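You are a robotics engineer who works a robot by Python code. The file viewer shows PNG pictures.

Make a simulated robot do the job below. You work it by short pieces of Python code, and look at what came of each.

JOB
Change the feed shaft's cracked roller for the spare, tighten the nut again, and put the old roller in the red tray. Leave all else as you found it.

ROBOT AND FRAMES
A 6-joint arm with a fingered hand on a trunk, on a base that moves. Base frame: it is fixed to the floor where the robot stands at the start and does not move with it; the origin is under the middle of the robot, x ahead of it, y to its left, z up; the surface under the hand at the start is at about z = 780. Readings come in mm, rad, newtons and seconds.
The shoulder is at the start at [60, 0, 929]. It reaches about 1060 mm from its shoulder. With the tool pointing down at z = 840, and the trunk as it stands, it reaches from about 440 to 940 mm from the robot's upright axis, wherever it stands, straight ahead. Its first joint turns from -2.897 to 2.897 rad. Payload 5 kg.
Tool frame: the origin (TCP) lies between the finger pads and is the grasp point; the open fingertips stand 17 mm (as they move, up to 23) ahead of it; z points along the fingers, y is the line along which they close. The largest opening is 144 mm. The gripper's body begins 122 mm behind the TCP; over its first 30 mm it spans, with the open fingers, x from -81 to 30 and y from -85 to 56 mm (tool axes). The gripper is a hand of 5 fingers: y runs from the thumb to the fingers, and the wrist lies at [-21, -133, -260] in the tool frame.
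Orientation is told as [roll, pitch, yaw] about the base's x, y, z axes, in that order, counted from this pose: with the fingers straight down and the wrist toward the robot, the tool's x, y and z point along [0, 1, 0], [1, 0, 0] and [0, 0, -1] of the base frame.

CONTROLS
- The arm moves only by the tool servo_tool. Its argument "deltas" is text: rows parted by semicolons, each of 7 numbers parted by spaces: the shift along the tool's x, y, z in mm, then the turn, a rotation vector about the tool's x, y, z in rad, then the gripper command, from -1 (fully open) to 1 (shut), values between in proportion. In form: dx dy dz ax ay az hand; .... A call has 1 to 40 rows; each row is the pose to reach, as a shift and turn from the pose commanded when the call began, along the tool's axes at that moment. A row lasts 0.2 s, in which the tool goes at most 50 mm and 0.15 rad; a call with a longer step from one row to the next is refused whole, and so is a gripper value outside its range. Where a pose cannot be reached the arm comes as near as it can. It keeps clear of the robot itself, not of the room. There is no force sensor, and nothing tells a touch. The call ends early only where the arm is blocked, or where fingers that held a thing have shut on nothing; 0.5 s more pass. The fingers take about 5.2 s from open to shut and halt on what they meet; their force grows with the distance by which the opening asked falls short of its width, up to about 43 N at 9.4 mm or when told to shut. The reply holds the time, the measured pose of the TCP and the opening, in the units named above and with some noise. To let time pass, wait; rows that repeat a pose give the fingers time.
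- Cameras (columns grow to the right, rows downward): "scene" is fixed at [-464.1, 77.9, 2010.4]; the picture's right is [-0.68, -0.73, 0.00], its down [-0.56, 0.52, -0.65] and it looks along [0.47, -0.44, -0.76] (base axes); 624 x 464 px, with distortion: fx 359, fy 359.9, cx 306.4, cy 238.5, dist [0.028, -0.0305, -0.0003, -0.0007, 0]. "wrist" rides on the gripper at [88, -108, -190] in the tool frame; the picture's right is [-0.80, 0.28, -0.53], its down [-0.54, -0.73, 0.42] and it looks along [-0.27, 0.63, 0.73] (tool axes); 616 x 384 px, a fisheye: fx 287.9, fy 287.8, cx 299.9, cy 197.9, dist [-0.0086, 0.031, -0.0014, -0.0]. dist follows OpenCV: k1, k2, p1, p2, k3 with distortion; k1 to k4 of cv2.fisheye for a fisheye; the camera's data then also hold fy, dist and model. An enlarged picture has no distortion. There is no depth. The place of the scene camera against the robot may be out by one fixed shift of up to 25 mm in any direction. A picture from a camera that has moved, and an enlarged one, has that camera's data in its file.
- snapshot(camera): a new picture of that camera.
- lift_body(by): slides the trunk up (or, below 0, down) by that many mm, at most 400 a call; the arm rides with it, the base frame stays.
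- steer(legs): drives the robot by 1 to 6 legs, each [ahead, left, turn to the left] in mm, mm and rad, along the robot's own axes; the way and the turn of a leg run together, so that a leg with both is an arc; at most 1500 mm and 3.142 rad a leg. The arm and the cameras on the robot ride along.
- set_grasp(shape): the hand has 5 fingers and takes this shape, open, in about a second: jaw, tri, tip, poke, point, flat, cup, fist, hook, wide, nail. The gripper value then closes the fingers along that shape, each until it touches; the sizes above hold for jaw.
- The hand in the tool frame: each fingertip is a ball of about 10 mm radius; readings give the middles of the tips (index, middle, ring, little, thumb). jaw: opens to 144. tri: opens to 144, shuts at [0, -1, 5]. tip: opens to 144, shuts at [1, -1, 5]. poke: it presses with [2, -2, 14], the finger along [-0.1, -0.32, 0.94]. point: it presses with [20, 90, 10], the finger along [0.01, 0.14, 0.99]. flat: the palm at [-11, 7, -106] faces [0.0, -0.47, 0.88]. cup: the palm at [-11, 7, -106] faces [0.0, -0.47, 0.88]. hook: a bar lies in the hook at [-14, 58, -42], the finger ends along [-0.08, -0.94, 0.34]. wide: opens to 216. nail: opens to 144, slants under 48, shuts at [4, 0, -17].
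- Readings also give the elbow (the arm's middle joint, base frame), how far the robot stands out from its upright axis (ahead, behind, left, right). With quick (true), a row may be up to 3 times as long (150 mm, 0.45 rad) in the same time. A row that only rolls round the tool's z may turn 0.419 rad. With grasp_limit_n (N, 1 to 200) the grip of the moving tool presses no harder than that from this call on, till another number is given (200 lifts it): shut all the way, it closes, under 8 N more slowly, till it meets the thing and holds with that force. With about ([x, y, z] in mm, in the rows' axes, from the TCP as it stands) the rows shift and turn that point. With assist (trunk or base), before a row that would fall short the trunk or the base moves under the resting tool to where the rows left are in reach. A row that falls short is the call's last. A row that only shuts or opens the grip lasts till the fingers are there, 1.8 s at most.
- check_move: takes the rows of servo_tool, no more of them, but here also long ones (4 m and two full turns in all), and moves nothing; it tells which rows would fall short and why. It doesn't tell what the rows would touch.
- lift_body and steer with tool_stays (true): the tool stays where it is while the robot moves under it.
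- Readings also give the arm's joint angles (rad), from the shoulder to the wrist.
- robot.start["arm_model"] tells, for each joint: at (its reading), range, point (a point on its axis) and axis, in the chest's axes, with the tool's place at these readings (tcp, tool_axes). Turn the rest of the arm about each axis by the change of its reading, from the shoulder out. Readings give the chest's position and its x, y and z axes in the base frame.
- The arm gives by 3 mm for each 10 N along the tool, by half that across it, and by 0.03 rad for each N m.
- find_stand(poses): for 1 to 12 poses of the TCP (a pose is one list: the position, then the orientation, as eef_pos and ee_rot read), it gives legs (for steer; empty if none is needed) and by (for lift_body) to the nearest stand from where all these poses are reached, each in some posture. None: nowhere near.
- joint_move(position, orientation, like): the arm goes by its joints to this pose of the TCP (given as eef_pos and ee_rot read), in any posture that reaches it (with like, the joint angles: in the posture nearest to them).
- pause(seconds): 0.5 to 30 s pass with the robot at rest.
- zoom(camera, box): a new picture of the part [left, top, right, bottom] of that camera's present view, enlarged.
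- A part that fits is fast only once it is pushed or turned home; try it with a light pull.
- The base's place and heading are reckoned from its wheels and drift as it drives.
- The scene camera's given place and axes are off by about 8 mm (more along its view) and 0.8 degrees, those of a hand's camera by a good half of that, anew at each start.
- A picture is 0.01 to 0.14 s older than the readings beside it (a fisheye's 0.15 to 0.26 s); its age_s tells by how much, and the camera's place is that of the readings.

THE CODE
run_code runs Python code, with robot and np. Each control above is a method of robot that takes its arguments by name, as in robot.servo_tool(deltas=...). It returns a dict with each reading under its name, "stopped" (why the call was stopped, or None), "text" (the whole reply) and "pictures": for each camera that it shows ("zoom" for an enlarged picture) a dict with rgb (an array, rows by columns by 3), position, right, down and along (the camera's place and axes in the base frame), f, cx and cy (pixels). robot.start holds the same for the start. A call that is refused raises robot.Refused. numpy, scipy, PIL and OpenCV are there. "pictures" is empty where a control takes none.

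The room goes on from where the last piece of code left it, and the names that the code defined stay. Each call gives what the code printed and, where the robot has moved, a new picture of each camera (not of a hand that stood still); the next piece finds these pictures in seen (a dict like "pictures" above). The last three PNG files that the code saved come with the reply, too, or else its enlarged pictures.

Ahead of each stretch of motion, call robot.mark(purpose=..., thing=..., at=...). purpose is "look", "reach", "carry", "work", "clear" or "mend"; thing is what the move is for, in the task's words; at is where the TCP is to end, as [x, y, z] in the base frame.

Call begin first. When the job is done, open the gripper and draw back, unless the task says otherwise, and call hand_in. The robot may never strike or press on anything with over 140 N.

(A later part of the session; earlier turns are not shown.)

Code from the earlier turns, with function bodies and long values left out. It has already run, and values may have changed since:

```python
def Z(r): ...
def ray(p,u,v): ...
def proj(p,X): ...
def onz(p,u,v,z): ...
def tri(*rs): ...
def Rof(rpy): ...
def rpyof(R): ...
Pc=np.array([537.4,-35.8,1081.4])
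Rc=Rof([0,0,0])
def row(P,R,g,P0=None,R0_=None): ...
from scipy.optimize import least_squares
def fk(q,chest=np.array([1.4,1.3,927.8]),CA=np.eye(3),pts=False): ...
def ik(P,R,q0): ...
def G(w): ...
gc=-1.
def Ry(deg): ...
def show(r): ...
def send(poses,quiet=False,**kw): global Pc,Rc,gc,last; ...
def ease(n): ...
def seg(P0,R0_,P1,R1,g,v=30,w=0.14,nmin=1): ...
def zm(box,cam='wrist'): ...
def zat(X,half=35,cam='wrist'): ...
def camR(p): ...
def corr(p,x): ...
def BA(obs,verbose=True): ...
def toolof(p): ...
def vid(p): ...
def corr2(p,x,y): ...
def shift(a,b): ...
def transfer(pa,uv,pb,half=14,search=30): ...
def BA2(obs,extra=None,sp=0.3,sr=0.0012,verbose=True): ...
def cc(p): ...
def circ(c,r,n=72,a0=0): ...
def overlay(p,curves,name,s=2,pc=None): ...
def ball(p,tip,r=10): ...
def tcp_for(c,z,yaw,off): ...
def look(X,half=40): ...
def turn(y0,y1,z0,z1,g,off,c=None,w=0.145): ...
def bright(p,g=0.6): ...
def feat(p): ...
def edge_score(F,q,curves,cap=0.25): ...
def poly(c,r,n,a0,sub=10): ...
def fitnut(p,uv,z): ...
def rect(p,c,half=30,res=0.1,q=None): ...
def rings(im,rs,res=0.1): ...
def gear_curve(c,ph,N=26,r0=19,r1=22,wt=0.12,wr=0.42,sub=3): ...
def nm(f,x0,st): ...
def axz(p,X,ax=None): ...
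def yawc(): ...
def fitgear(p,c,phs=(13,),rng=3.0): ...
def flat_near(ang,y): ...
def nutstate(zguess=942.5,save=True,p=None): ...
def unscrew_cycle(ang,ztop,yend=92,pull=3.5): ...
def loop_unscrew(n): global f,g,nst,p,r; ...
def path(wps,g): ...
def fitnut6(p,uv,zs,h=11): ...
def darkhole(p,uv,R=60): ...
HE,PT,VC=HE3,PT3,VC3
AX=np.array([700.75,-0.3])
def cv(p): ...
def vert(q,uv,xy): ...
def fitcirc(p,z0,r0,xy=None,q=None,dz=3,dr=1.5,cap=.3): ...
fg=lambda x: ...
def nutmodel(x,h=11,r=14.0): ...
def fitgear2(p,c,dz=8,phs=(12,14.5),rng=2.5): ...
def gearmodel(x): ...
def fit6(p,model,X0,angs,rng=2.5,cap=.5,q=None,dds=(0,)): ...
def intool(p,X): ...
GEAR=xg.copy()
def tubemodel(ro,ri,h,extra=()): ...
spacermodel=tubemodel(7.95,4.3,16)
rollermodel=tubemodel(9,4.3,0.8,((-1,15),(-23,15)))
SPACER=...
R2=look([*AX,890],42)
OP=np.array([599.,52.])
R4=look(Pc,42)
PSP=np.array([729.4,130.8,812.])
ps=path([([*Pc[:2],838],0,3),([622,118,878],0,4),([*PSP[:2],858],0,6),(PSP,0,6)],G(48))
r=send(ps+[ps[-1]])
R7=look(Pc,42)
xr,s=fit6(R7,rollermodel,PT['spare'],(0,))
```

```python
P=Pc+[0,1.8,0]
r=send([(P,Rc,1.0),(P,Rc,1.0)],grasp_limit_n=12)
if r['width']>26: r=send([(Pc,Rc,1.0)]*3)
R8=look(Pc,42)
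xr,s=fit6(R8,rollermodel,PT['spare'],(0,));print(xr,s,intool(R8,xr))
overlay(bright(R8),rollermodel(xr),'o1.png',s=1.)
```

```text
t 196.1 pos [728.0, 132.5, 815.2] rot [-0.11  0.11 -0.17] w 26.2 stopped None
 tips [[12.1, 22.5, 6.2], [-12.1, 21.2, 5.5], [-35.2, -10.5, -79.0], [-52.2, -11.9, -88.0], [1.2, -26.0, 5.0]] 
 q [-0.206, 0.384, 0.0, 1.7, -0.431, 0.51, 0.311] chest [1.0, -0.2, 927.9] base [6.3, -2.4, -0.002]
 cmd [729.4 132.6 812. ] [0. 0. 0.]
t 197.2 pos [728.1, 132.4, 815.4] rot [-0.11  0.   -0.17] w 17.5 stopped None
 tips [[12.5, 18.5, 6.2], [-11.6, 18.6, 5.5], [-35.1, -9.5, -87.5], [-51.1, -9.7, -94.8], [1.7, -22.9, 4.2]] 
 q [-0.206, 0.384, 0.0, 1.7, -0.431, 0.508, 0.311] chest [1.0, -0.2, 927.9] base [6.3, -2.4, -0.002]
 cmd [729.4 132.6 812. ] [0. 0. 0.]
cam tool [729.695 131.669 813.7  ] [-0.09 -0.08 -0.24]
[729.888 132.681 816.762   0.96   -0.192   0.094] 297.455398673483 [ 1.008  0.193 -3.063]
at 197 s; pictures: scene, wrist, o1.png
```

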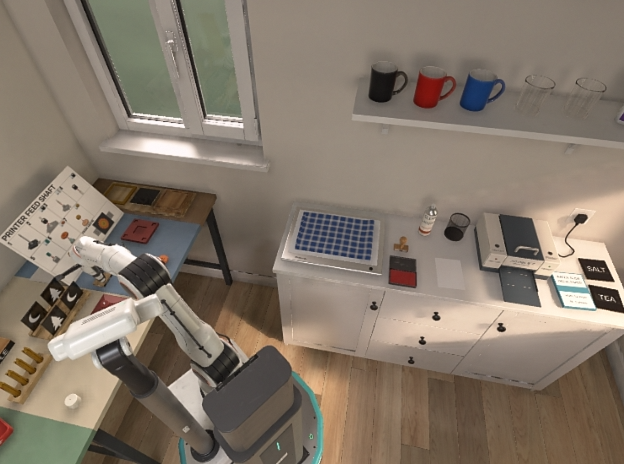

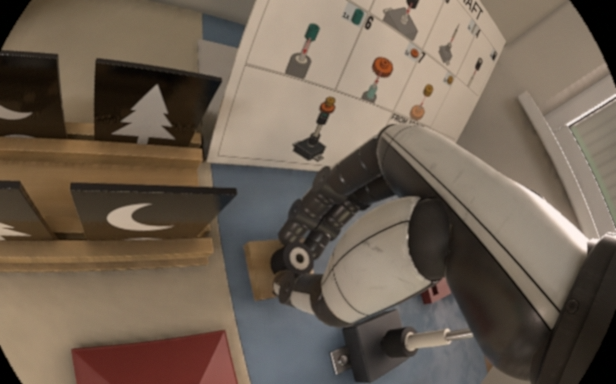

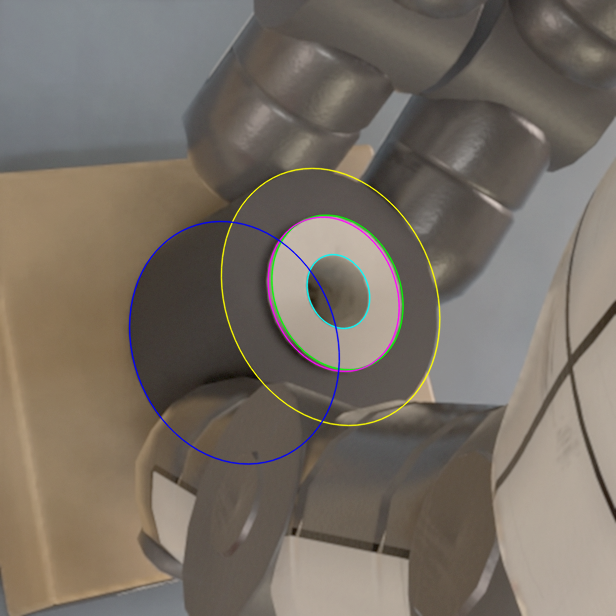

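```python
def dense(V,step=1.0,closed=True):
    V=list(V)+([V[0]] if closed else []);out=[]
    for a,b in zip(V,V[1:]):
        n=max(2,int(np.linalg.norm(b-a)/step));out+=[a+(b-a)*s for s in np.arange(n)/n]
    return np.array(out+[V[-1]])
tdir=(PT['screwR']-PT['screwL']);tdir[2]=0;tdir/=np.linalg.norm(tdir)
LM={'blk':([dense([PT['blk%d'%i] for i in (1,2,3,4)])],38),
    'tab':([dense([PT['tab1']+tdir*23,PT['tab1'],PT['tab2'],PT['tab2']+tdir*23],.5,False),circ(PT['screwL'],4.4,40)],30),
    'plA':([dense([PT['plA'],PT['plA']+(PT['pl2']-PT['pl1'])*16/46.5,PT['plA']+(PT['pl3']-PT['pl1'])*16/46.5,PT['plA']+(PT['pl4']-PT['pl1'])*16/46.5],.5)],30),
    'hub':([circ([*AX,833.9],9,80)],30)}
def shift2d(p,q,curves,R=16):
    F=feat(p);best=[]
    def f(x):
        qq=dict(q);qq['cx']=q['cx']+x[0];qq['cy']=q['cy']+x[1];return -edge_score(F,qq,curves,.5)
    c=min((f([a,b]),a,b) for a in range(-R,R+1,2) for b in range(-R,R+1,2))
    s=nm(f,c[1:],[1,1]);return s.x,-s.fun/sum(len(k)-1 for k in curves)
def localize(names=('blk','tab','hub'),verbose=True):
    ms=[]
    for n in names:
        cs,half=LM[n];C=np.vstack(cs).mean(0);p=zat(C,half);q=cc(p)
        d,sc=shift2d(p,q,cs)
        if verbose: print(' lm',n,d,round(sc,2))
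        if sc>0.25: ms.append((p,C,proj(q,C)+d))
    s=least_squares(lambda y:np.concatenate([y[:3]/.8,y[3:]/.0008]+[(proj(corr2(p,HE,y),C)-uv)/0.8 for p,C,uv in ms]),np.zeros(6),x_scale='jac')
    if verbose: print(' pose corr',s.x[:3],np.degrees(s.x[3:]),s.fun[6:].round(1))
    return s.x
robot.mark(purpose='carry',thing='spare roller',at=[*AX,895])
ps=path([([*Pc[:2],850],0,4),([724,118,960],0,6),([700.4,-0.9,968],0,8)],1.0)
r=send(ps+[ps[-1]]*2)
R9=look(Pc+[0,0,-20],50)
y=localize()
q=corr2(R9,HE,y)
xr,s=fit6(R9,rollermodel,toolof(R9)[0]+[0,1,3],(0,),q=q);print(xr,s,intool(R9,xr))
def shaftcurves(q):
    v=AX-q['position'][:2];e=np.array([-v[1],v[0]])/np.linalg.norm(v)
    return [dense([np.r_[AX+sg*4*e,875],np.r_[AX+sg*4*e,912]],.5,False) for sg in (1,-1)]+[circ([*AX,874],7,80),circ([*AX,926.6],2.6*2**.5,4,35.6+45),circ([*AX,938.7],1.55,30)]
overlay(bright(R9),rollermodel(xr)+shaftcurves(q),'o1.png',s=1.5,pc=q)
```

```text
t 201.6 pos [701.8, -0.9, 969.8] rot [ 0.    0.11 -0.17] w 17.2 stopped None
 tips [[12.5, 18.5, 6.2], [-11.9, 18.0, 5.8], [-34.7, -6.2, -92.4], [-51.8, -7.5, -100.2], [0.3, -23.4, 5.0]] 
 q [0.042, 0.164, 0.0, 1.6, -0.188, 0.85, -0.281] chest [0.8, -0.6, 927.9] base [6.3, -2.4, -0.002]
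 cmd [700.4  -0.9 968. ] [0. 0. 0.]
cam tool [702.468  -1.644 969.057] [ 0.   -0.03 -0.16]
 lm blk [-1.909 -5.872] 0.76
 lm tab [ -4.944 -10.358] 0.72
 lm hub [-5.833 -9.221] 0.71
 pose corr [-0.999 -1.135  0.742] [-0.015  0.017  0.025] [-0.6 -0.3  0.7  1.   0.  -0.5]
[701.172  -1.92  972.862  14.83   -0.442  -0.08 ] 315.6186265360143 [-0.279 -1.293 -3.806]
at 202 s; pictures: scene, wrist, o1.png
```

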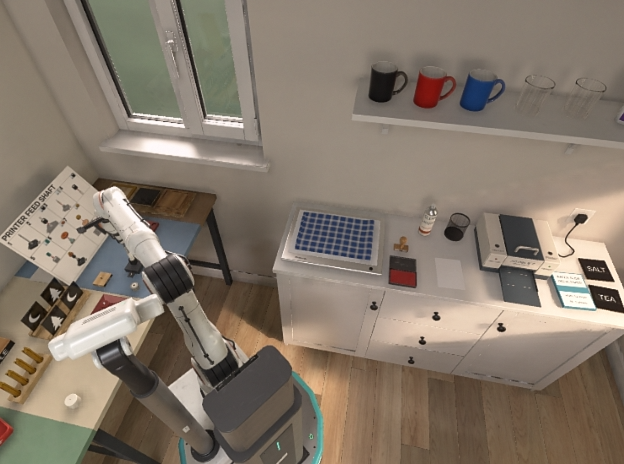

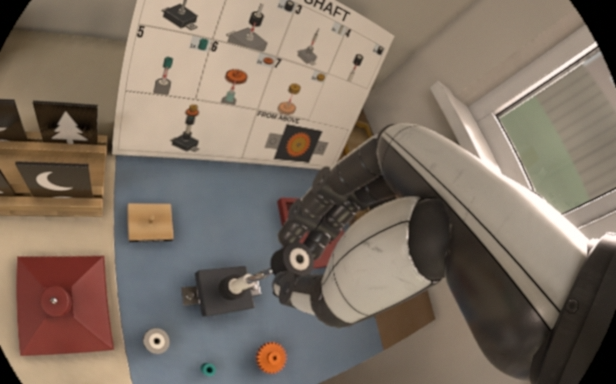

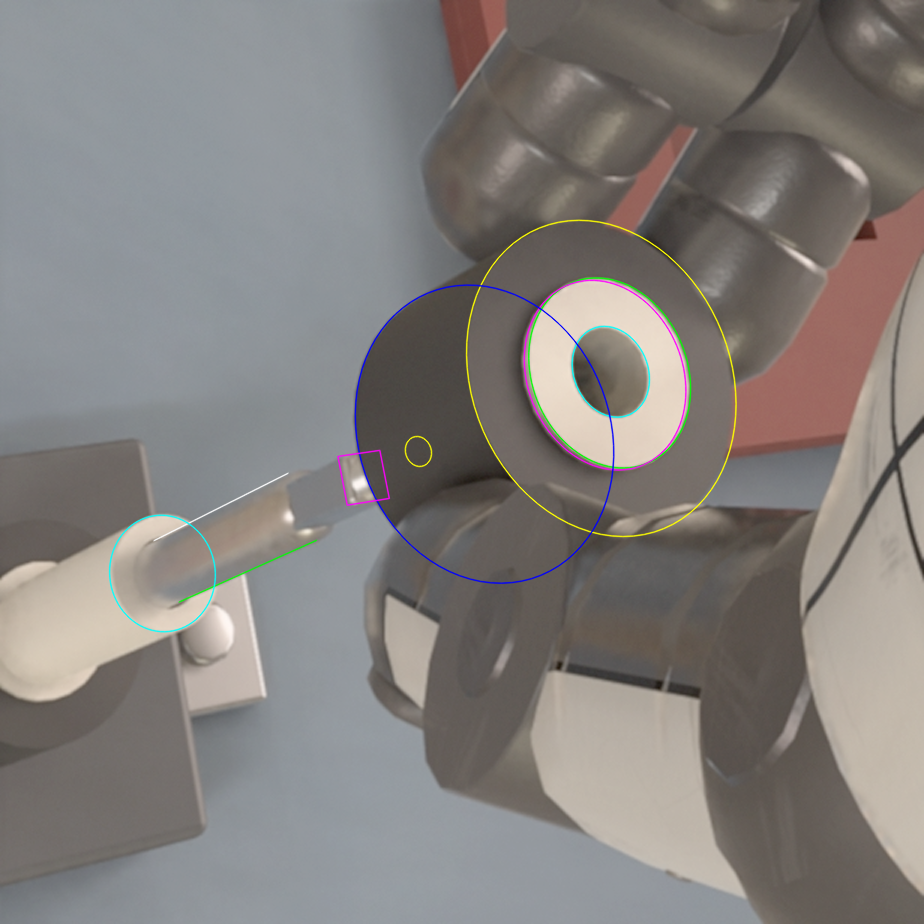

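```python
def measure(model,dz,angs=(0,),off=(0,0),half=50,names=('blk','tab','hub'),cen=-15):
    p=look(Pc+[0,0,cen],half);y=localize(names);q=corr2(p,HE,y)
    x,s=fit6(p,model,toolof(p)[0]+y[:3]+[off[0],off[1],dz],angs,q=q)
    print('part',x,'score',round(s),'err',x[:2]-AX,'in tool',intool(p,x[:3]-y[:3]))
    overlay(bright(p),model(x)+shaftcurves(q),'o1.png',s=1.5,pc=q)
    return x,p,y
P=Pc+[-0.4,1.6,0]
ps=path([([*P[:2],963],0,3),([*P[:2],950],0,4)],1.0)
r=send(ps+[ps[-1]])
xr,R10,y=measure(rollermodel,3)
```

```text
t 203.2 pos [700.2, 0.5, 951.5] rot [ 0.    0.11 -0.17] w 17.2 stopped None
 tips [[12.5, 18.5, 6.2], [-11.9, 18.0, 5.8], [-34.7, -6.2, -92.4], [-51.8, -7.5, -100.2], [0.3, -23.4, 5.0]] 
 q [0.04, 0.168, 0.0, 1.641, -0.175, 0.799, -0.265] chest [0.8, -0.6, 927.9] base [6.3, -2.4, -0.002]
 cmd [700.    0.7 950. ] [0. 0. 0.]
cam tool [698.96   -0.875 950.923] [-0.11  0.13 -0.14]
 lm blk [-9.987 10.662] 0.77
 lm tab [-15.172  11.348] 0.73
 lm hub [-15.723  12.919] 0.69
 pose corr [ 1.727 -0.633  2.306] [ 0.002 -0.013  0.008] [-0.7 -1.2  0.9  0.9  0.  -0.3]
part [700.602  -0.783 955.914   6.329  -0.603  -0.23 ] score 314 err [-0.148 -0.483] in tool [ 0.721 -0.093 -2.686]
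at 203 s; pictures: scene, wrist, o1.png
```

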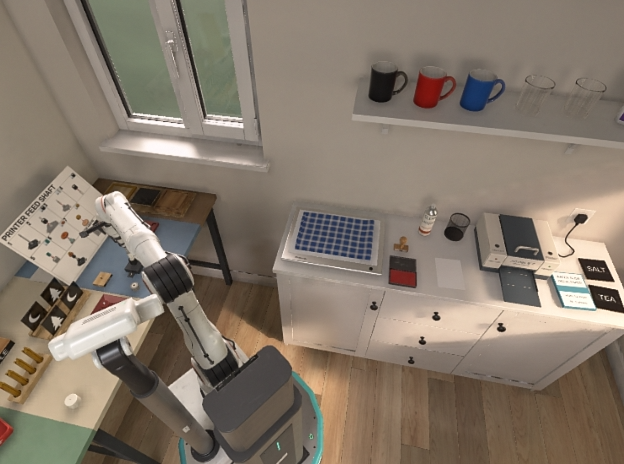

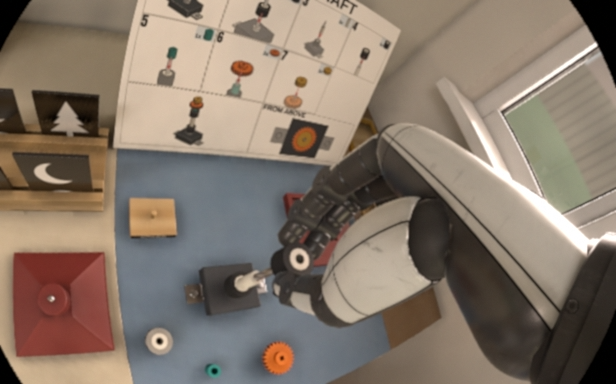

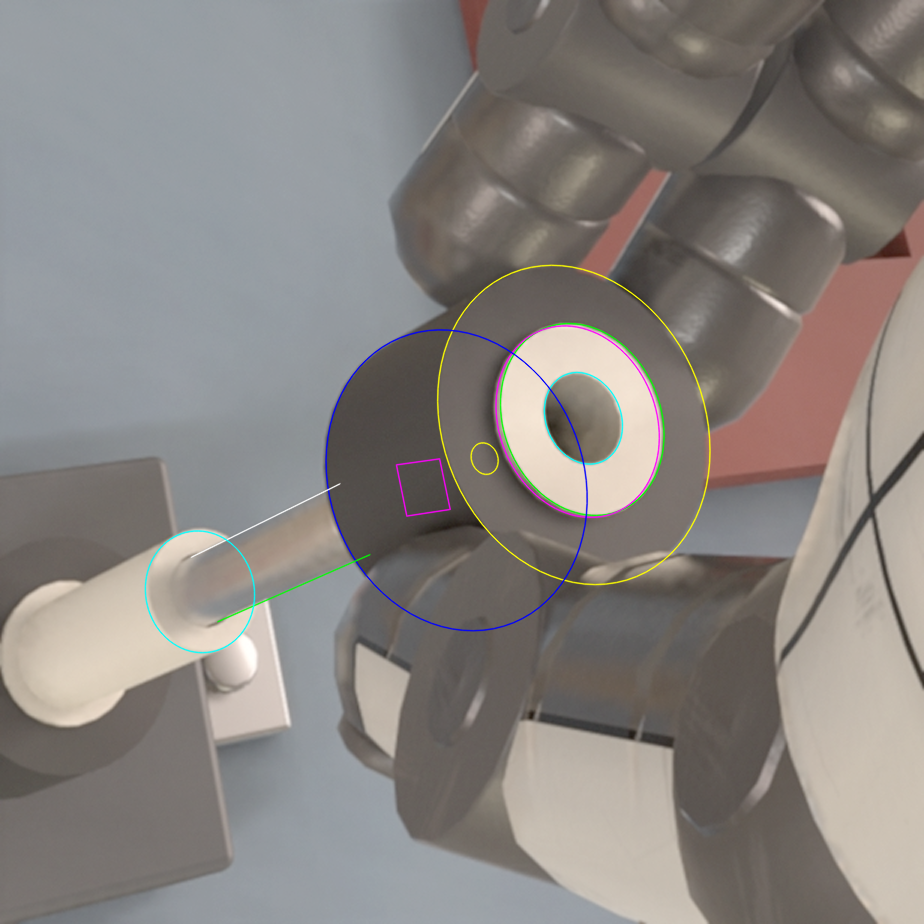

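```python
def down(z,v=3,tol=3.5,xy=None):
    P=np.r_[Pc[:2] if xy is None else xy,z]
    r=send(seg(Pc,Rc,P,Rc,gc,v=v),quiet=True);lag=r['eef_pos'][2]-z
    print('z',z,'pos',r['eef_pos'],'lag',round(lag,1),'w',r['width']);return lag<tol and not r['stopped']
ok=down(940) and down(926) and down(893,v=6)
xr,R11,y=measure(rollermodel,3,cen=0,names=('blk','tab'))
```

```text
z 940 pos [699.4, 0.1, 941.3] lag 1.3 w 17.2
z 926 pos [700.2, -0.2, 928.4] lag 2.4 w 16.9
z 893 pos [699.2, 1.2, 895.8] lag 2.8 w 17.3
cam tool [700.349   0.556 894.804] [-0.09 -0.14 -0.2 ]
 lm blk [-4.635 -3.151] 0.75
 lm tab [-10.493  -7.314] 0.7
 pose corr [-0.575 -1.167  1.449] [-0.009  0.006  0.039] [-1.2 -0.2  1.2  0.3]
part [700.069  -0.151 899.006  -2.84   -0.384  -0.208] score 248 err [-0.681  0.149] in tool [ 0.457  0.3   -2.753]
at 208 s; pictures: scene, wrist, o1.png
```

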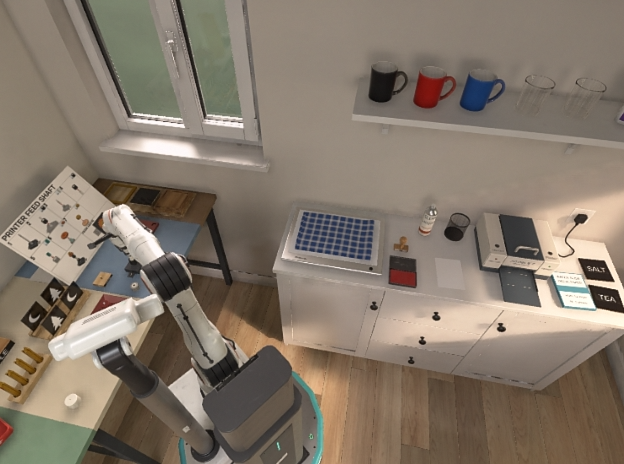

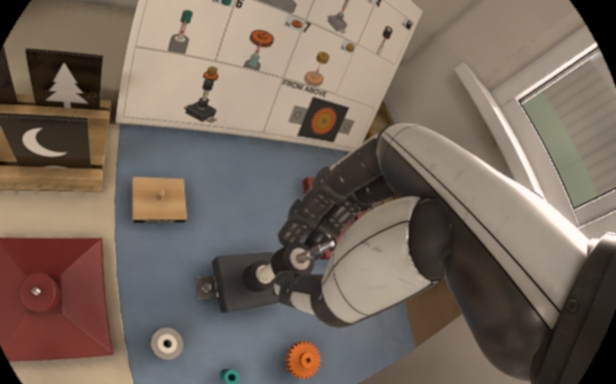

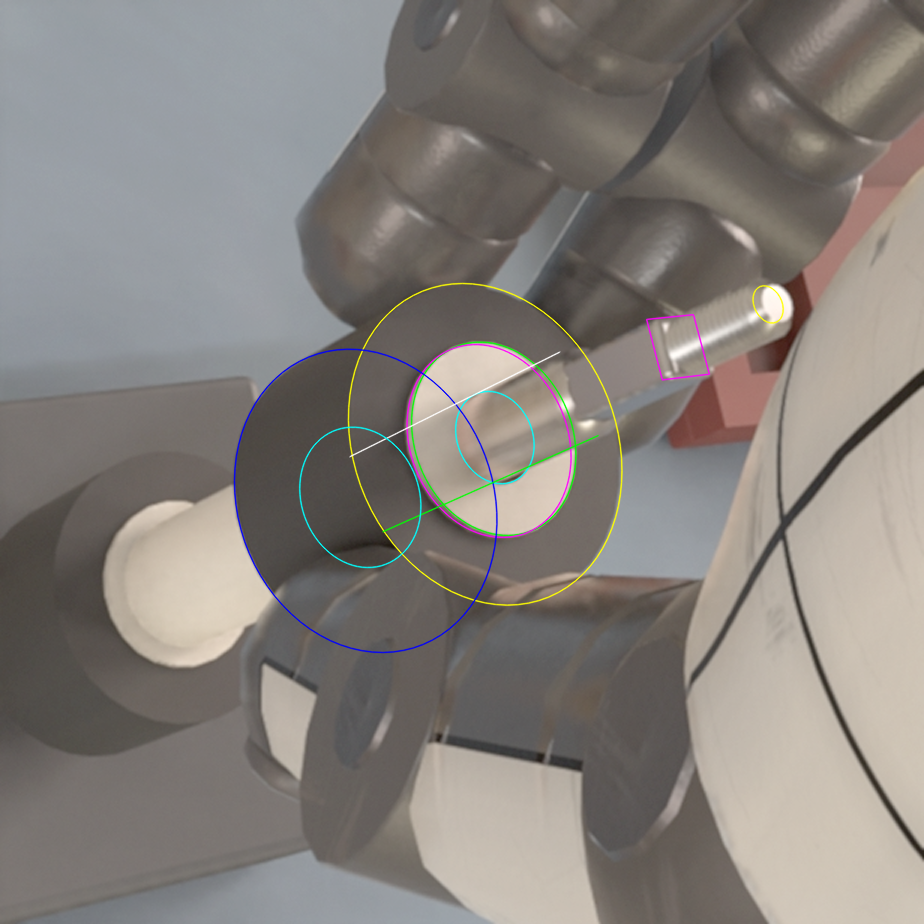

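```python
robot.mark(purpose='work',thing='spare roller',at=[*Pc[:2],891])
down(890.8)
robot.mark(purpose='clear',thing='spare roller',at=[*Pc[:2],966])
P=np.r_[Pc[:2],893]
r=send([(P,Rc,G(44)),(P,Rc,G(44)),(P,Rc,G(44))])
R12=look([*AX,890],42)
xr,s=fit6(R12,rollermodel,np.array([*AX,898.]),(0,));print(xr,s)
PS2=np.array([SPACER[0]-1.8,SPACER[1]-0.1,798.3])
robot.mark(purpose='reach',thing='spacer',at=PS2.tolist())
ps=path([([*Pc[:2],964],0,7),([604,-20,955],0,7),([*PS2[:2],880],0,4),([*PS2[:2],815],0,5),(PS2,0,4)],lambda t:G(44) if t<10 else G(34))
r=send(ps+[ps[-1]])
S6=look(Pc,40)
xs,s=fit6(S6,spacermodel,SPACER[:3],(0,));print(xs,s,intool(S6,xs))
overlay(bright(S6),spacermodel(xs),'o1.png',s=1.)
H7=zat([*AX,895],50);overlay(bright(H7),rollermodel(np.r_[AX,898,0,0,0])+shaftcurves(cc(H7)),'o2.png',s=1.5)
```

```text
z 890.8 pos [699.6, 1.1, 895.2] lag 4.4 w 17.3
t 209.4 pos [699.9, 1.6, 894.6] rot [-0.06  0.06 -0.23] w 38.4 stopped None
 tips [[12.6, 29.9, 6.4], [-12.2, 32.6, 6.1], [-35.6, -8.8, -87.9], [-52.1, -10.2, -95.3], [0.2, -32.9, 4.8]] 
 q [0.038, 0.202, 0.0, 1.742, -0.126, 0.639, -0.225] chest [0.7, -0.8, 927.6] base [6.3, -2.4, -0.002]
 cmd [700.    0.7 893. ] [0. 0. 0.]
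cam tool [700.902  -0.159 893.141] [-0.15 -0.01 -0.27]
[701.838   0.132 899.07   -7.87   -0.328  -0.527] 260.70408109570945
t 215.4 pos [594.0, -22.2, 798.4] rot [-0.17  0.06 -0.11] w 30.8 stopped None
 tips [[11.9, 26.6, 6.5], [-12.5, 26.5, 5.6], [-35.6, -10.3, -78.2], [-51.9, -12.5, -86.5], [-0.7, -28.2, 5.0]] 
 q [0.108, 0.042, 0.0, 2.189, 0.148, 0.316, -0.386] chest [0.4, -0.8, 927.7] base [6.3, -2.4, -0.002]
 cmd [594.205 -21.162 798.3  ] [0. 0. 0.]
cam tool [594.997 -24.01  798.227] [-0.03  0.01 -0.24]
[596.13  -22.806 794.954  -0.753  -0.23   -0.246] 175.64291732927737 [1.211 1.129 3.272]
at 215 s; pictures: scene, wrist, o1.png, o2.png
```

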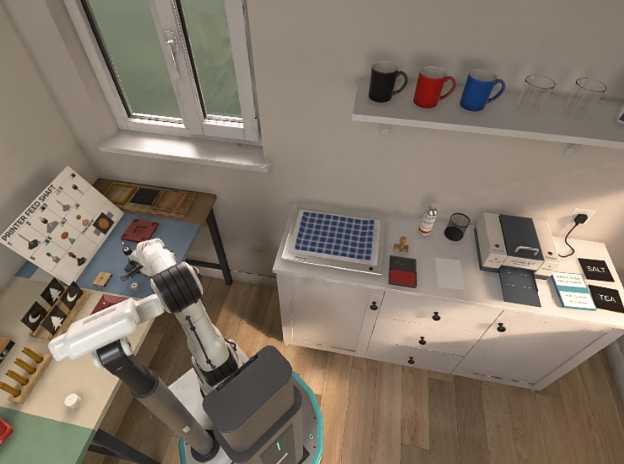

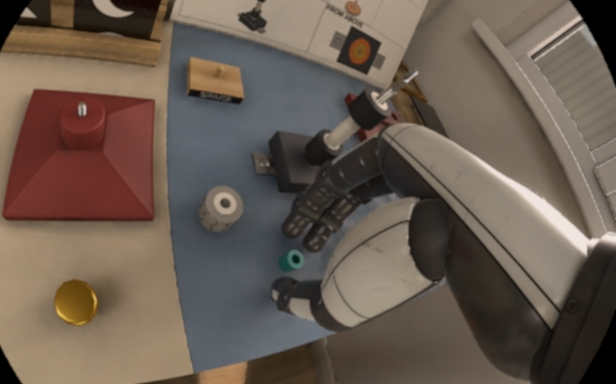

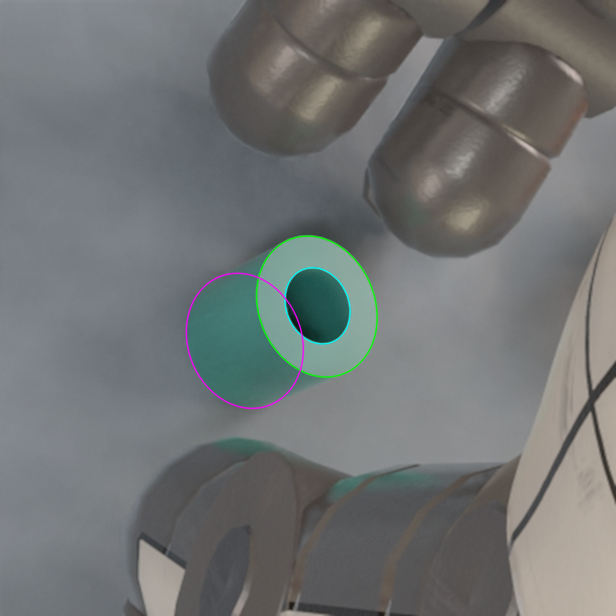

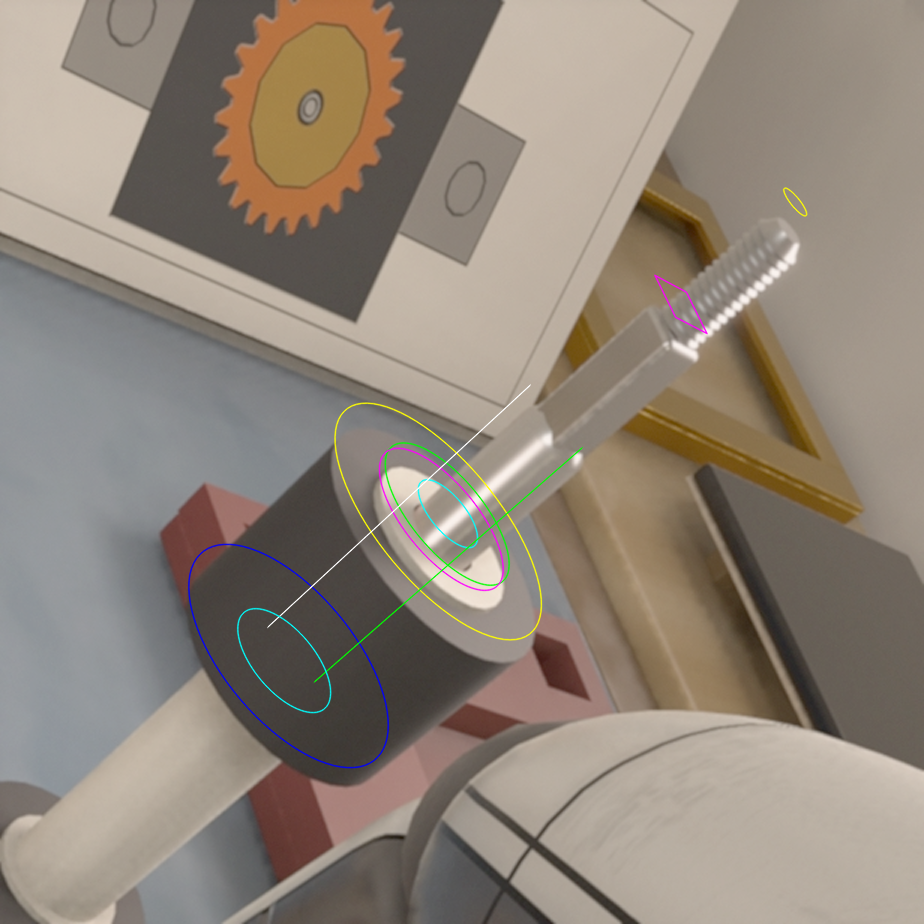

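```python
r=send([(Pc,Rc,1.0)],grasp_limit_n=9)
S7=look(Pc,40)
xs,s=fit6(S7,spacermodel,toolof(S7)[0]+[2,0,-1],(0,));print(xs,s,intool(S7,xs))
overlay(bright(S7),spacermodel(xs),'o2.png',s=1.)
if 3<r['width']<12 and abs(xs[4])+abs(xs[5])<8:
    robot.mark(purpose='carry',thing='spacer',at=[*AX,915])
    ps=path([([*Pc[:2],835],0,4),([604,-20,950],0,6),([697.6,0.2,963],0,8)],1.0)
    r=send(ps+[ps[-1]]*2)
    xs,S8,y=measure(spacermodel,-1,off=(2,0),half=42)
```

```text
t 217.1 pos [594.0, -22.2, 798.5] rot [-0.06  0.06 -0.23] w 4.0 stopped None
 tips [[12.4, 9.3, 6.3], [-12.2, 11.3, 6.1], [-35.4, -9.8, -86.3], [-50.6, -10.7, -94.0], [-0.2, -14.5, 4.5]] 
 q [0.108, 0.04, 0.0, 2.189, 0.148, 0.316, -0.384] chest [0.4, -0.8, 927.7] base [6.3, -2.4, -0.002]
 cmd [594.205 -21.162 798.3  ] [0. 0. 0.]
cam tool [595.047 -24.007 798.297] [-0.01  0.01 -0.27]
[597.355 -24.506 794.972   0.568  -0.278   1.48 ] 100.42598878764875 [-0.487  2.312  3.325]
t 221.3 pos [697.4, 0.7, 962.6] rot [-0.17  0.06 -0.23] w 3.6 stopped None
 tips [[12.2, 7.5, 6.1], [-12.2, 11.3, 6.1], [-35.2, -5.2, -93.2], [-52.8, -7.1, -100.4], [-0.2, -14.5, 4.5]] 
 q [0.04, 0.157, 0.0, 1.625, -0.187, 0.833, -0.272] chest [0.7, -0.8, 927.7] base [6.3, -2.4, -0.002]
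 cmd [697.6   0.2 963. ] [0. 0. 0.]
cam tool [697.868  -1.736 963.066] [-0.07  0.08 -0.18]
 lm blk [2.88  2.009] 0.78
 lm tab [2.165 0.944] 0.73
 lm hub [1.189 2.981] 0.71
 pose corr [-0.013  0.519  0.662] [-0.003  0.015  0.028] [-0.5  0.1  0.1  0.9  0.3 -1. ]
part [700.12   -1.864 959.277  58.163  -0.891   2.842] score 103 err [-0.63  -1.564] in tool [-0.634  2.273  4.448]
at 221 s; pictures: scene, wrist, o2.png, o1.png
```

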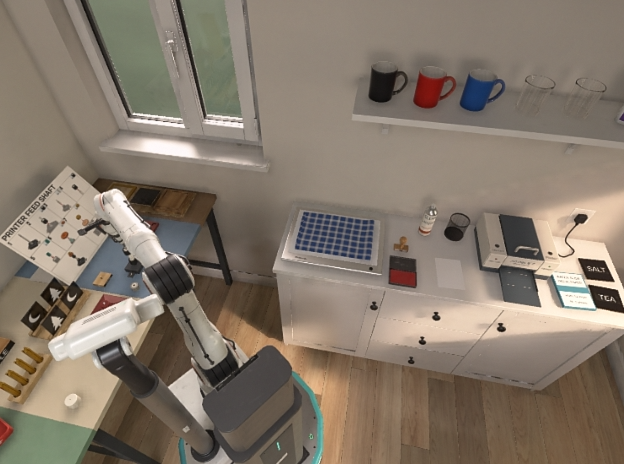

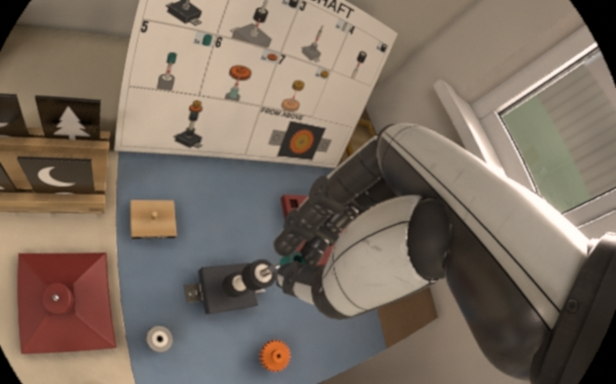

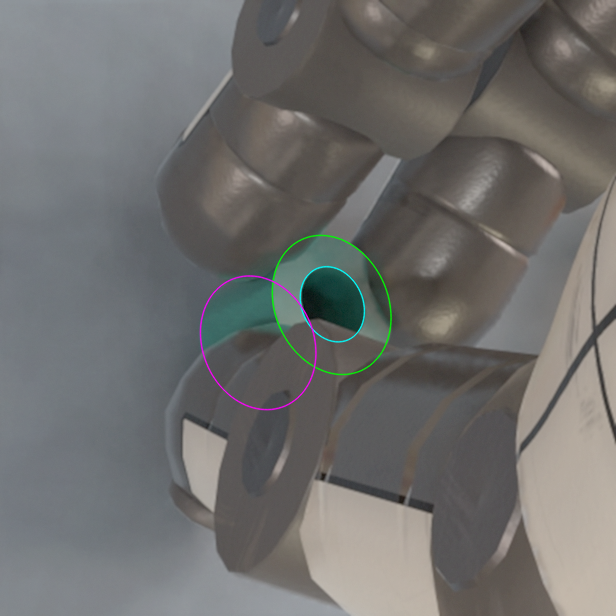

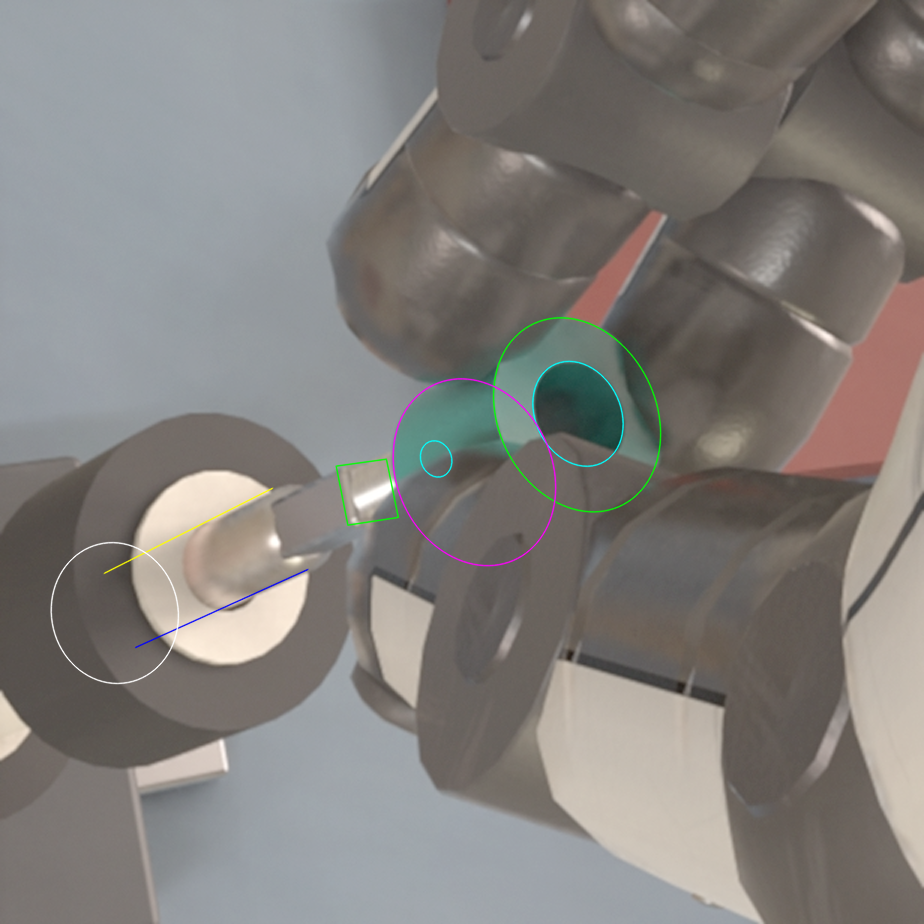

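```python
P=Pc+[1.3,1.7,0]
ps=path([([*P[:2],961],0,3),([*P[:2],950],0,4)],1.0)
r=send(ps+[ps[-1]]*2)
xs,S9,y=measure(spacermodel,-4,off=(2,0),half=42)
```

```text
t 223.2 pos [699.2, 1.6, 950.4] rot [-0.06  0.06 -0.23] w 3.6 stopped None
 tips [[12.2, 7.5, 6.1], [-12.2, 11.3, 6.1], [-35.2, -5.2, -93.2], [-52.8, -7.1, -100.4], [-0.2, -14.5, 4.5]] 
 q [0.037, 0.166, 0.0, 1.646, -0.176, 0.796, -0.26] chest [0.7, -0.8, 927.7] base [6.3, -2.4, -0.002]
 cmd [698.9   1.9 950. ] [0. 0. 0.]
cam tool [699.841   1.736 949.644] [-0.05 -0.04 -0.18]
 lm blk [-4.99  -4.565] 0.77
 lm tab [-8.44  -8.721] 0.73
 lm hub [-10.15   -7.412] 0.73
 pose corr [-0.668 -1.375  1.15 ] [-0.012  0.015  0.018] [-0.4 -0.3  0.2  0.8  0.4 -0.5]
part [701.408  -0.208 946.417   3.244  -0.96    2.421] score 103 err [0.658 0.092] in tool [-0.559  2.234  4.379]
at 223 s; pictures: scene, wrist, o1.png
```

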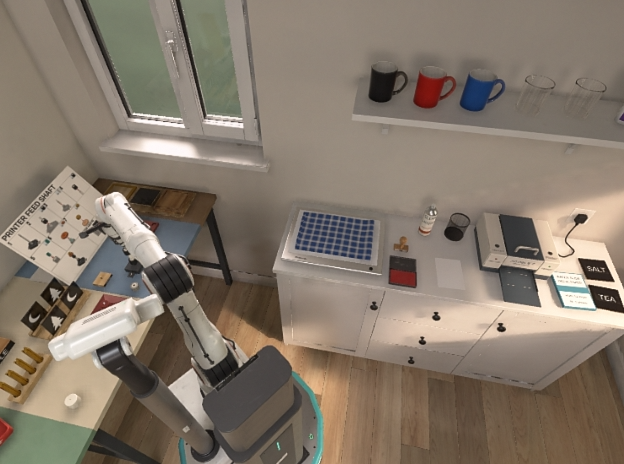

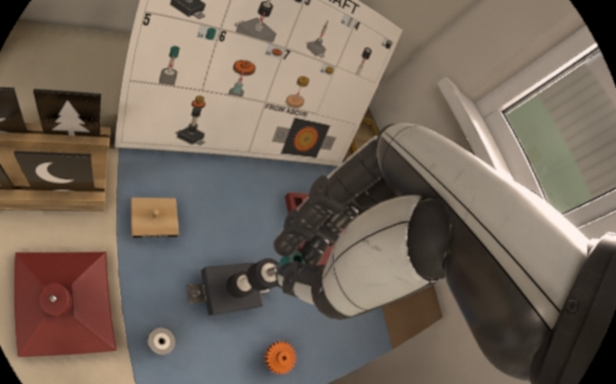

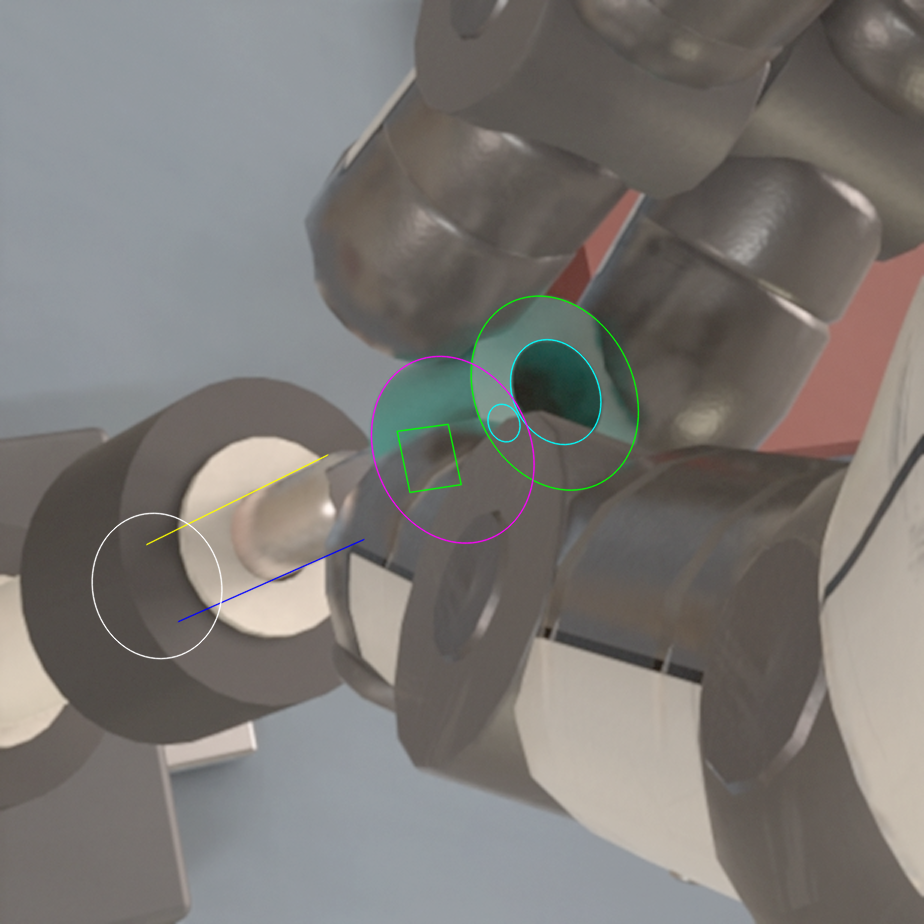

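```python
ok=down(940,xy=Pc[:2]+[-0.2,0]) and down(927) and down(916,v=4,tol=5)
xs,S10,y=measure(spacermodel,-4,off=(2,0),half=42,cen=-5,names=('blk','tab'))
```

```text
z 940 pos [699.3, 1.1, 941.4] lag 1.4 w 3.6
z 927 pos [698.4, 1.2, 927.3] lag 0.3 w 3.6
z 916 pos [697.6, 1.7, 917.3] lag 1.3 w 3.6
cam tool [699.45    0.562 915.854] [ 0.04 -0.06 -0.16]
 lm blk [-3.784  1.985] 0.73
 lm tab [-9.264 -3.444] 0.71
 pose corr [-0.394 -0.77   2.308] [0.004 0.002 0.017] [-0.9 -1.2  1.   0.9]
part [700.57   -0.277 915.292   5.86   -0.956   1.933] score 77 err [-0.18   0.023] in tool [-0.067  1.511  2.872]
at 227 s; pictures: scene, wrist, o1.png
```

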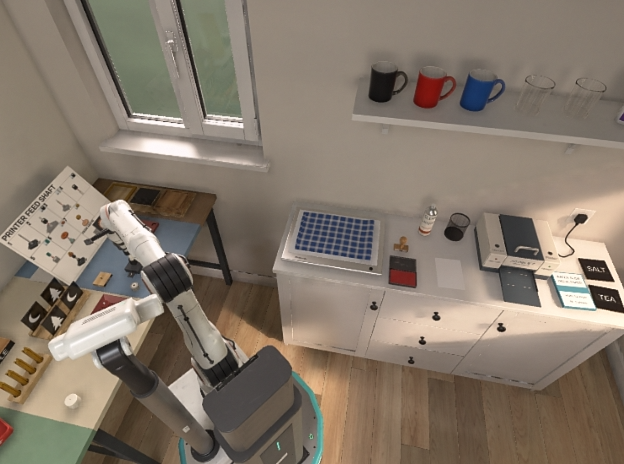

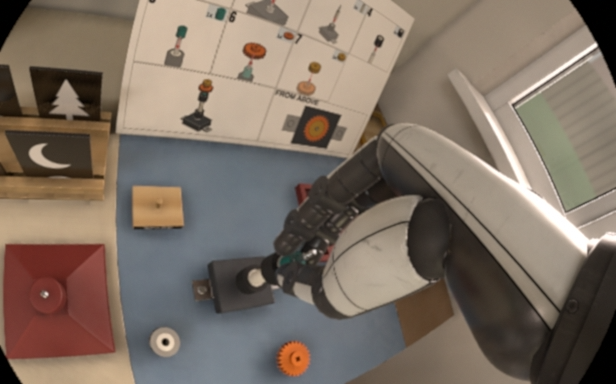

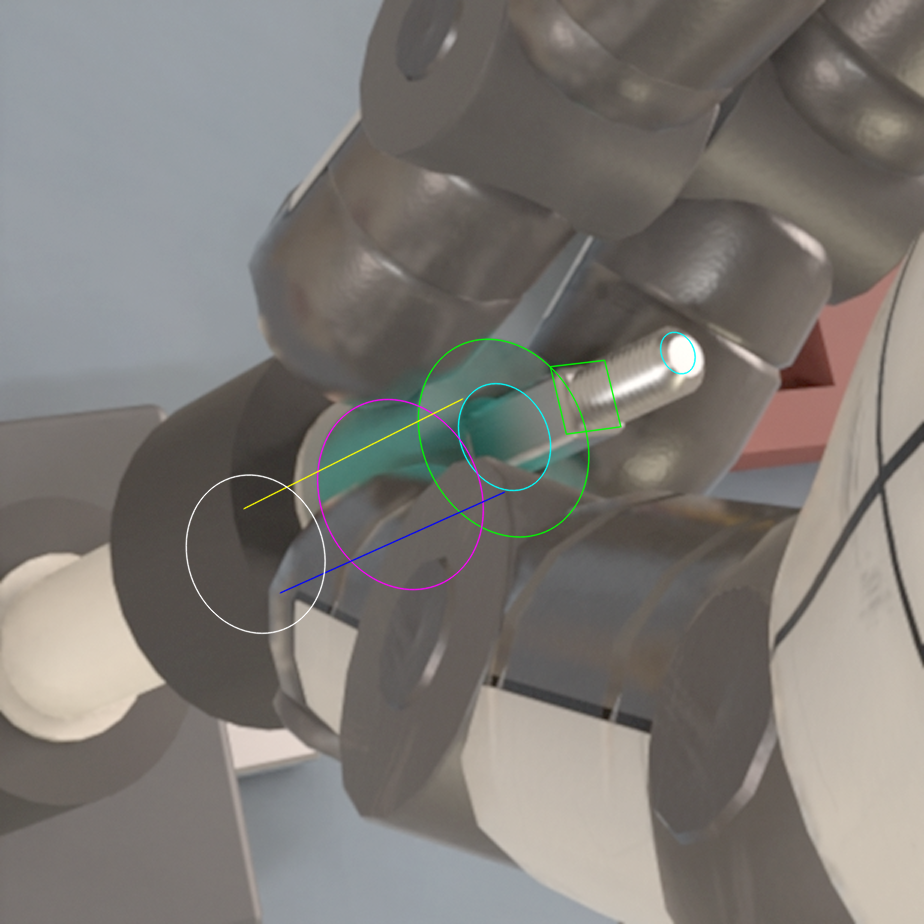

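```python
robot.mark(purpose='clear',thing='spacer',at=[*Pc[:2],964])
r=send([(Pc,Rc,G(32))],quiet=True)
PG2=np.array([642.6,-93.2,802.8]);YG2=0.9
robot.mark(purpose='reach',thing='gear',at=PG2.tolist())
ps=path([([*Pc[:2],964],0,5),([651,-82,955],YG2,7),([*PG2[:2],880],YG2,4),([*PG2[:2],822],YG2,4),(PG2,YG2,4)],G(61))
r=send(ps+[ps[-1]]*2)
G6=look(Pc,45)
xg,s=fit6(G6,gearmodel,GEAR[:3],(15.9,));print(xg,s,intool(G6,xg))
overlay(bright(G6),gearmodel(xg),'o1.png',s=1.)
H8=zat([*AX,905],50);overlay(bright(H8),spacermodel(np.r_[AX,914,0,0,0])+shaftcurves(cc(H8))[3:],'o2.png',s=1.5)
```

```text
t 234.3 pos [642.3, -93.3, 804.4] rot [0.   0.06 0.86] w 59.0 stopped None
 tips [[12.0, 40.3, 5.2], [-11.6, 41.4, 4.9], [-36.7, -10.4, -78.4], [-50.4, -11.3, -88.9], [0.0, -40.7, 4.3]] 
 q [0.257, 0.19, 0.0, 1.993, 0.363, 0.426, -0.771] chest [0.4, 0.4, 928.5] base [6.3, -2.4, -0.002]
 cmd [642.6 -93.2 802.8] [0.  0.  0.9]
cam tool [642.041 -94.221 804.076] [0.12 0.02 0.86]
[641.762 -94.033 802.317  15.873   0.054   0.055] 369.05008642157054 [ 0.188 -0.276  1.76 ]
at 234 s; pictures: scene, wrist, o1.png, o2.png
```

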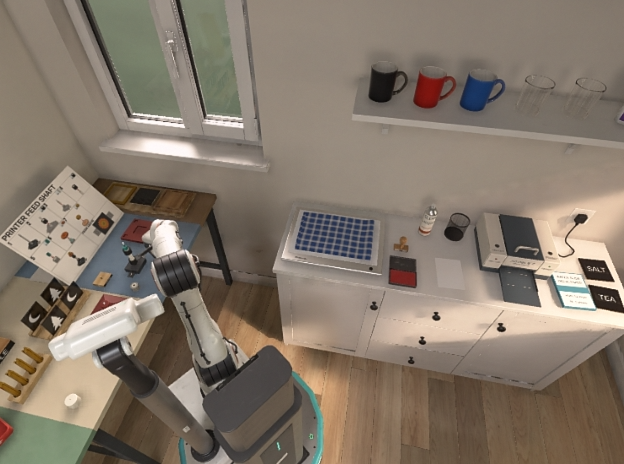

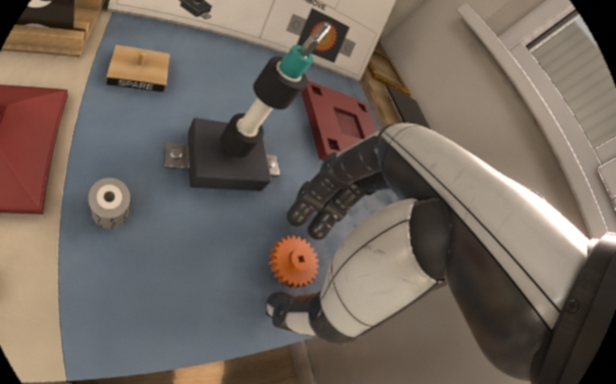

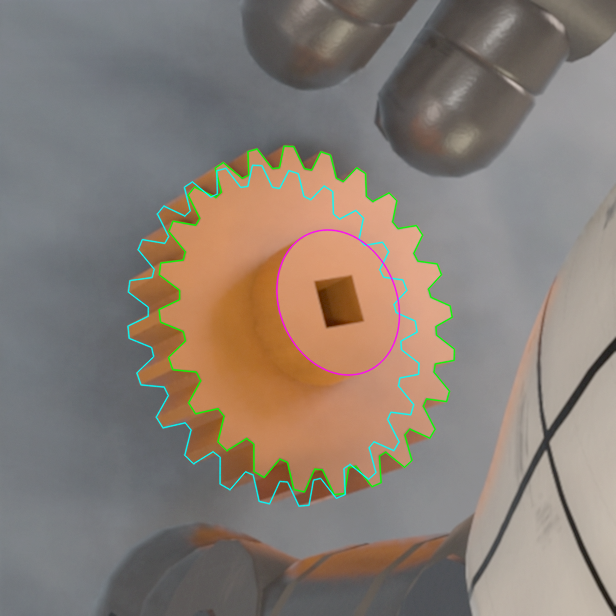

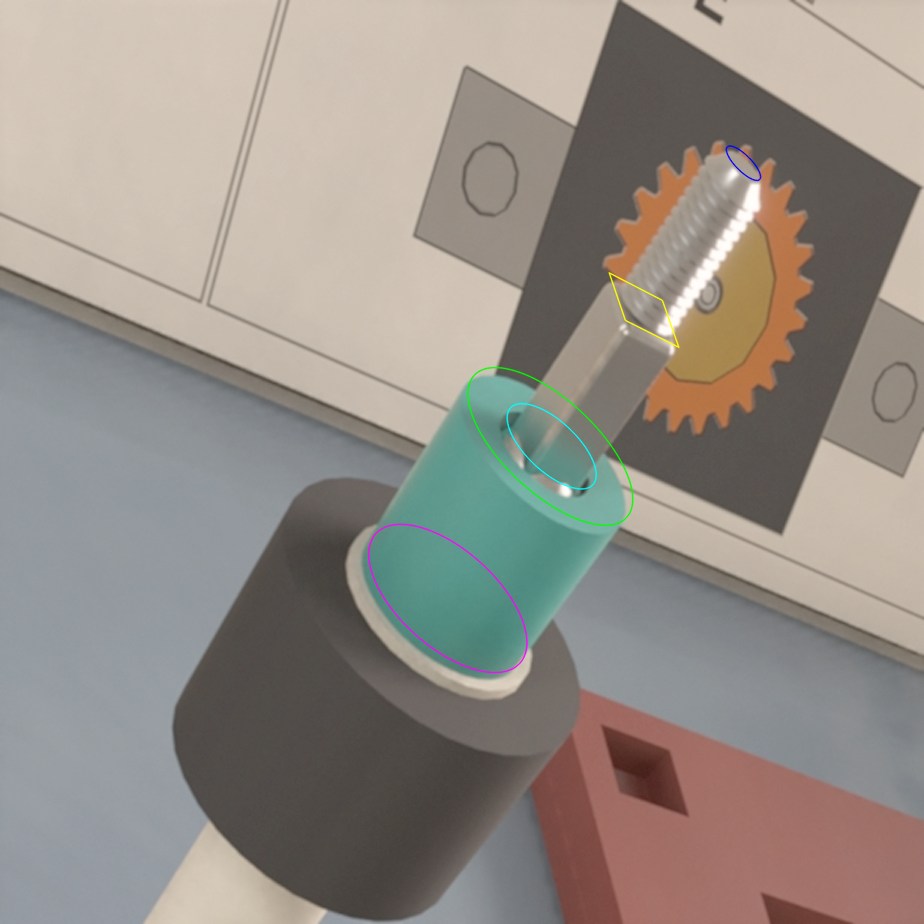

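```python
r=send([(Pc,Rc,1.0)],grasp_limit_n=12)
G7=look(Pc,45)
xg,s=fit6(G7,gearmodel,xg[:3],(12,14,16,18,20));print(xg,s,intool(G7,xg))
overlay(bright(G7),gearmodel(xg),'o2.png',s=1.)
if 33<r['width']<42 and abs(xg[4])+abs(xg[5])<7 and s>280:
    YG3=YG2+13.3-xg[3];it=intool(G7,xg)
    P=tcp_for(AX+[0,1.0],953,YG3,[it[0],it[1],0])
    robot.mark(purpose='carry',thing='gear',at=[*AX,923])
    ps=path([([*Pc[:2],835],YG2,4),([650,-84,950],YG3,6),([*P[:2],965],YG3,7),(P,YG3,4)],1.0)
    r=send(ps+[ps[-1]]*2)
    xg,G8,y=measure(gearmodel,-2,angs=(11,13,15),cen=-12)
```

```text
t 236.0 pos [642.3, -93.3, 804.5] rot [0.   0.06 0.86] w 36.6 stopped None
 tips [[11.7, 25.4, 6.3], [-11.7, 28.4, 6.3], [-34.8, -10.3, -85.6], [-50.4, -11.3, -94.1], [0.4, -29.3, 4.1]] 
 q [0.257, 0.19, 0.0, 1.993, 0.363, 0.424, -0.771] chest [0.4, 0.4, 928.5] base [6.3, -2.4, -0.002]
 cmd [642.6 -93.2 802.8] [0.  0.  0.9]
cam tool [642.106 -94.178 804.139] [0.1  0.   0.87]
[642.828 -93.868 802.283  16.137   1.372   0.297] 322.6119060814761 [0.296 0.727 1.856]
t 240.8 pos [701.2, 0.8, 955.7] rot [-0.06  0.06 -1.95] w 34.4 stopped None
 tips [[11.8, 25.7, 4.9], [-11.6, 27.3, 5.3], [-34.9, -6.0, -92.4], [-52.8, -8.7, -100.5], [0.4, -29.3, 4.1]] 
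 q [0.033, 0.168, 0.0, 1.63, -0.215, 0.813, -0.209] chest [0.5, 0.6, 928.5] base [6.3, -2.4, -0.002]
 cmd [700.014   0.429 953.   ] [ 0.    0.   -1.94]
cam tool [702.818   0.517 955.275] [ 0.1   0.09 -1.97]
 lm blk [ -3.978 -11.197] 0.77
 lm tab [ -9.07 -17.  ] 0.73
 lm hub [ -9.471 -16.078] 0.71
 pose corr [-1.581 -1.939  0.631] [-0.027  0.022  0.042] [-1.1 -0.1  1.3  0.8 -0.2 -0.4]
part [701.28   -1.226 953.955  14.131   0.365  -0.048] score 333 err [ 0.53  -0.926] in tool [0.193 0.039 1.951]
at 241 s; pictures: scene, wrist, o2.png, o1.png
```

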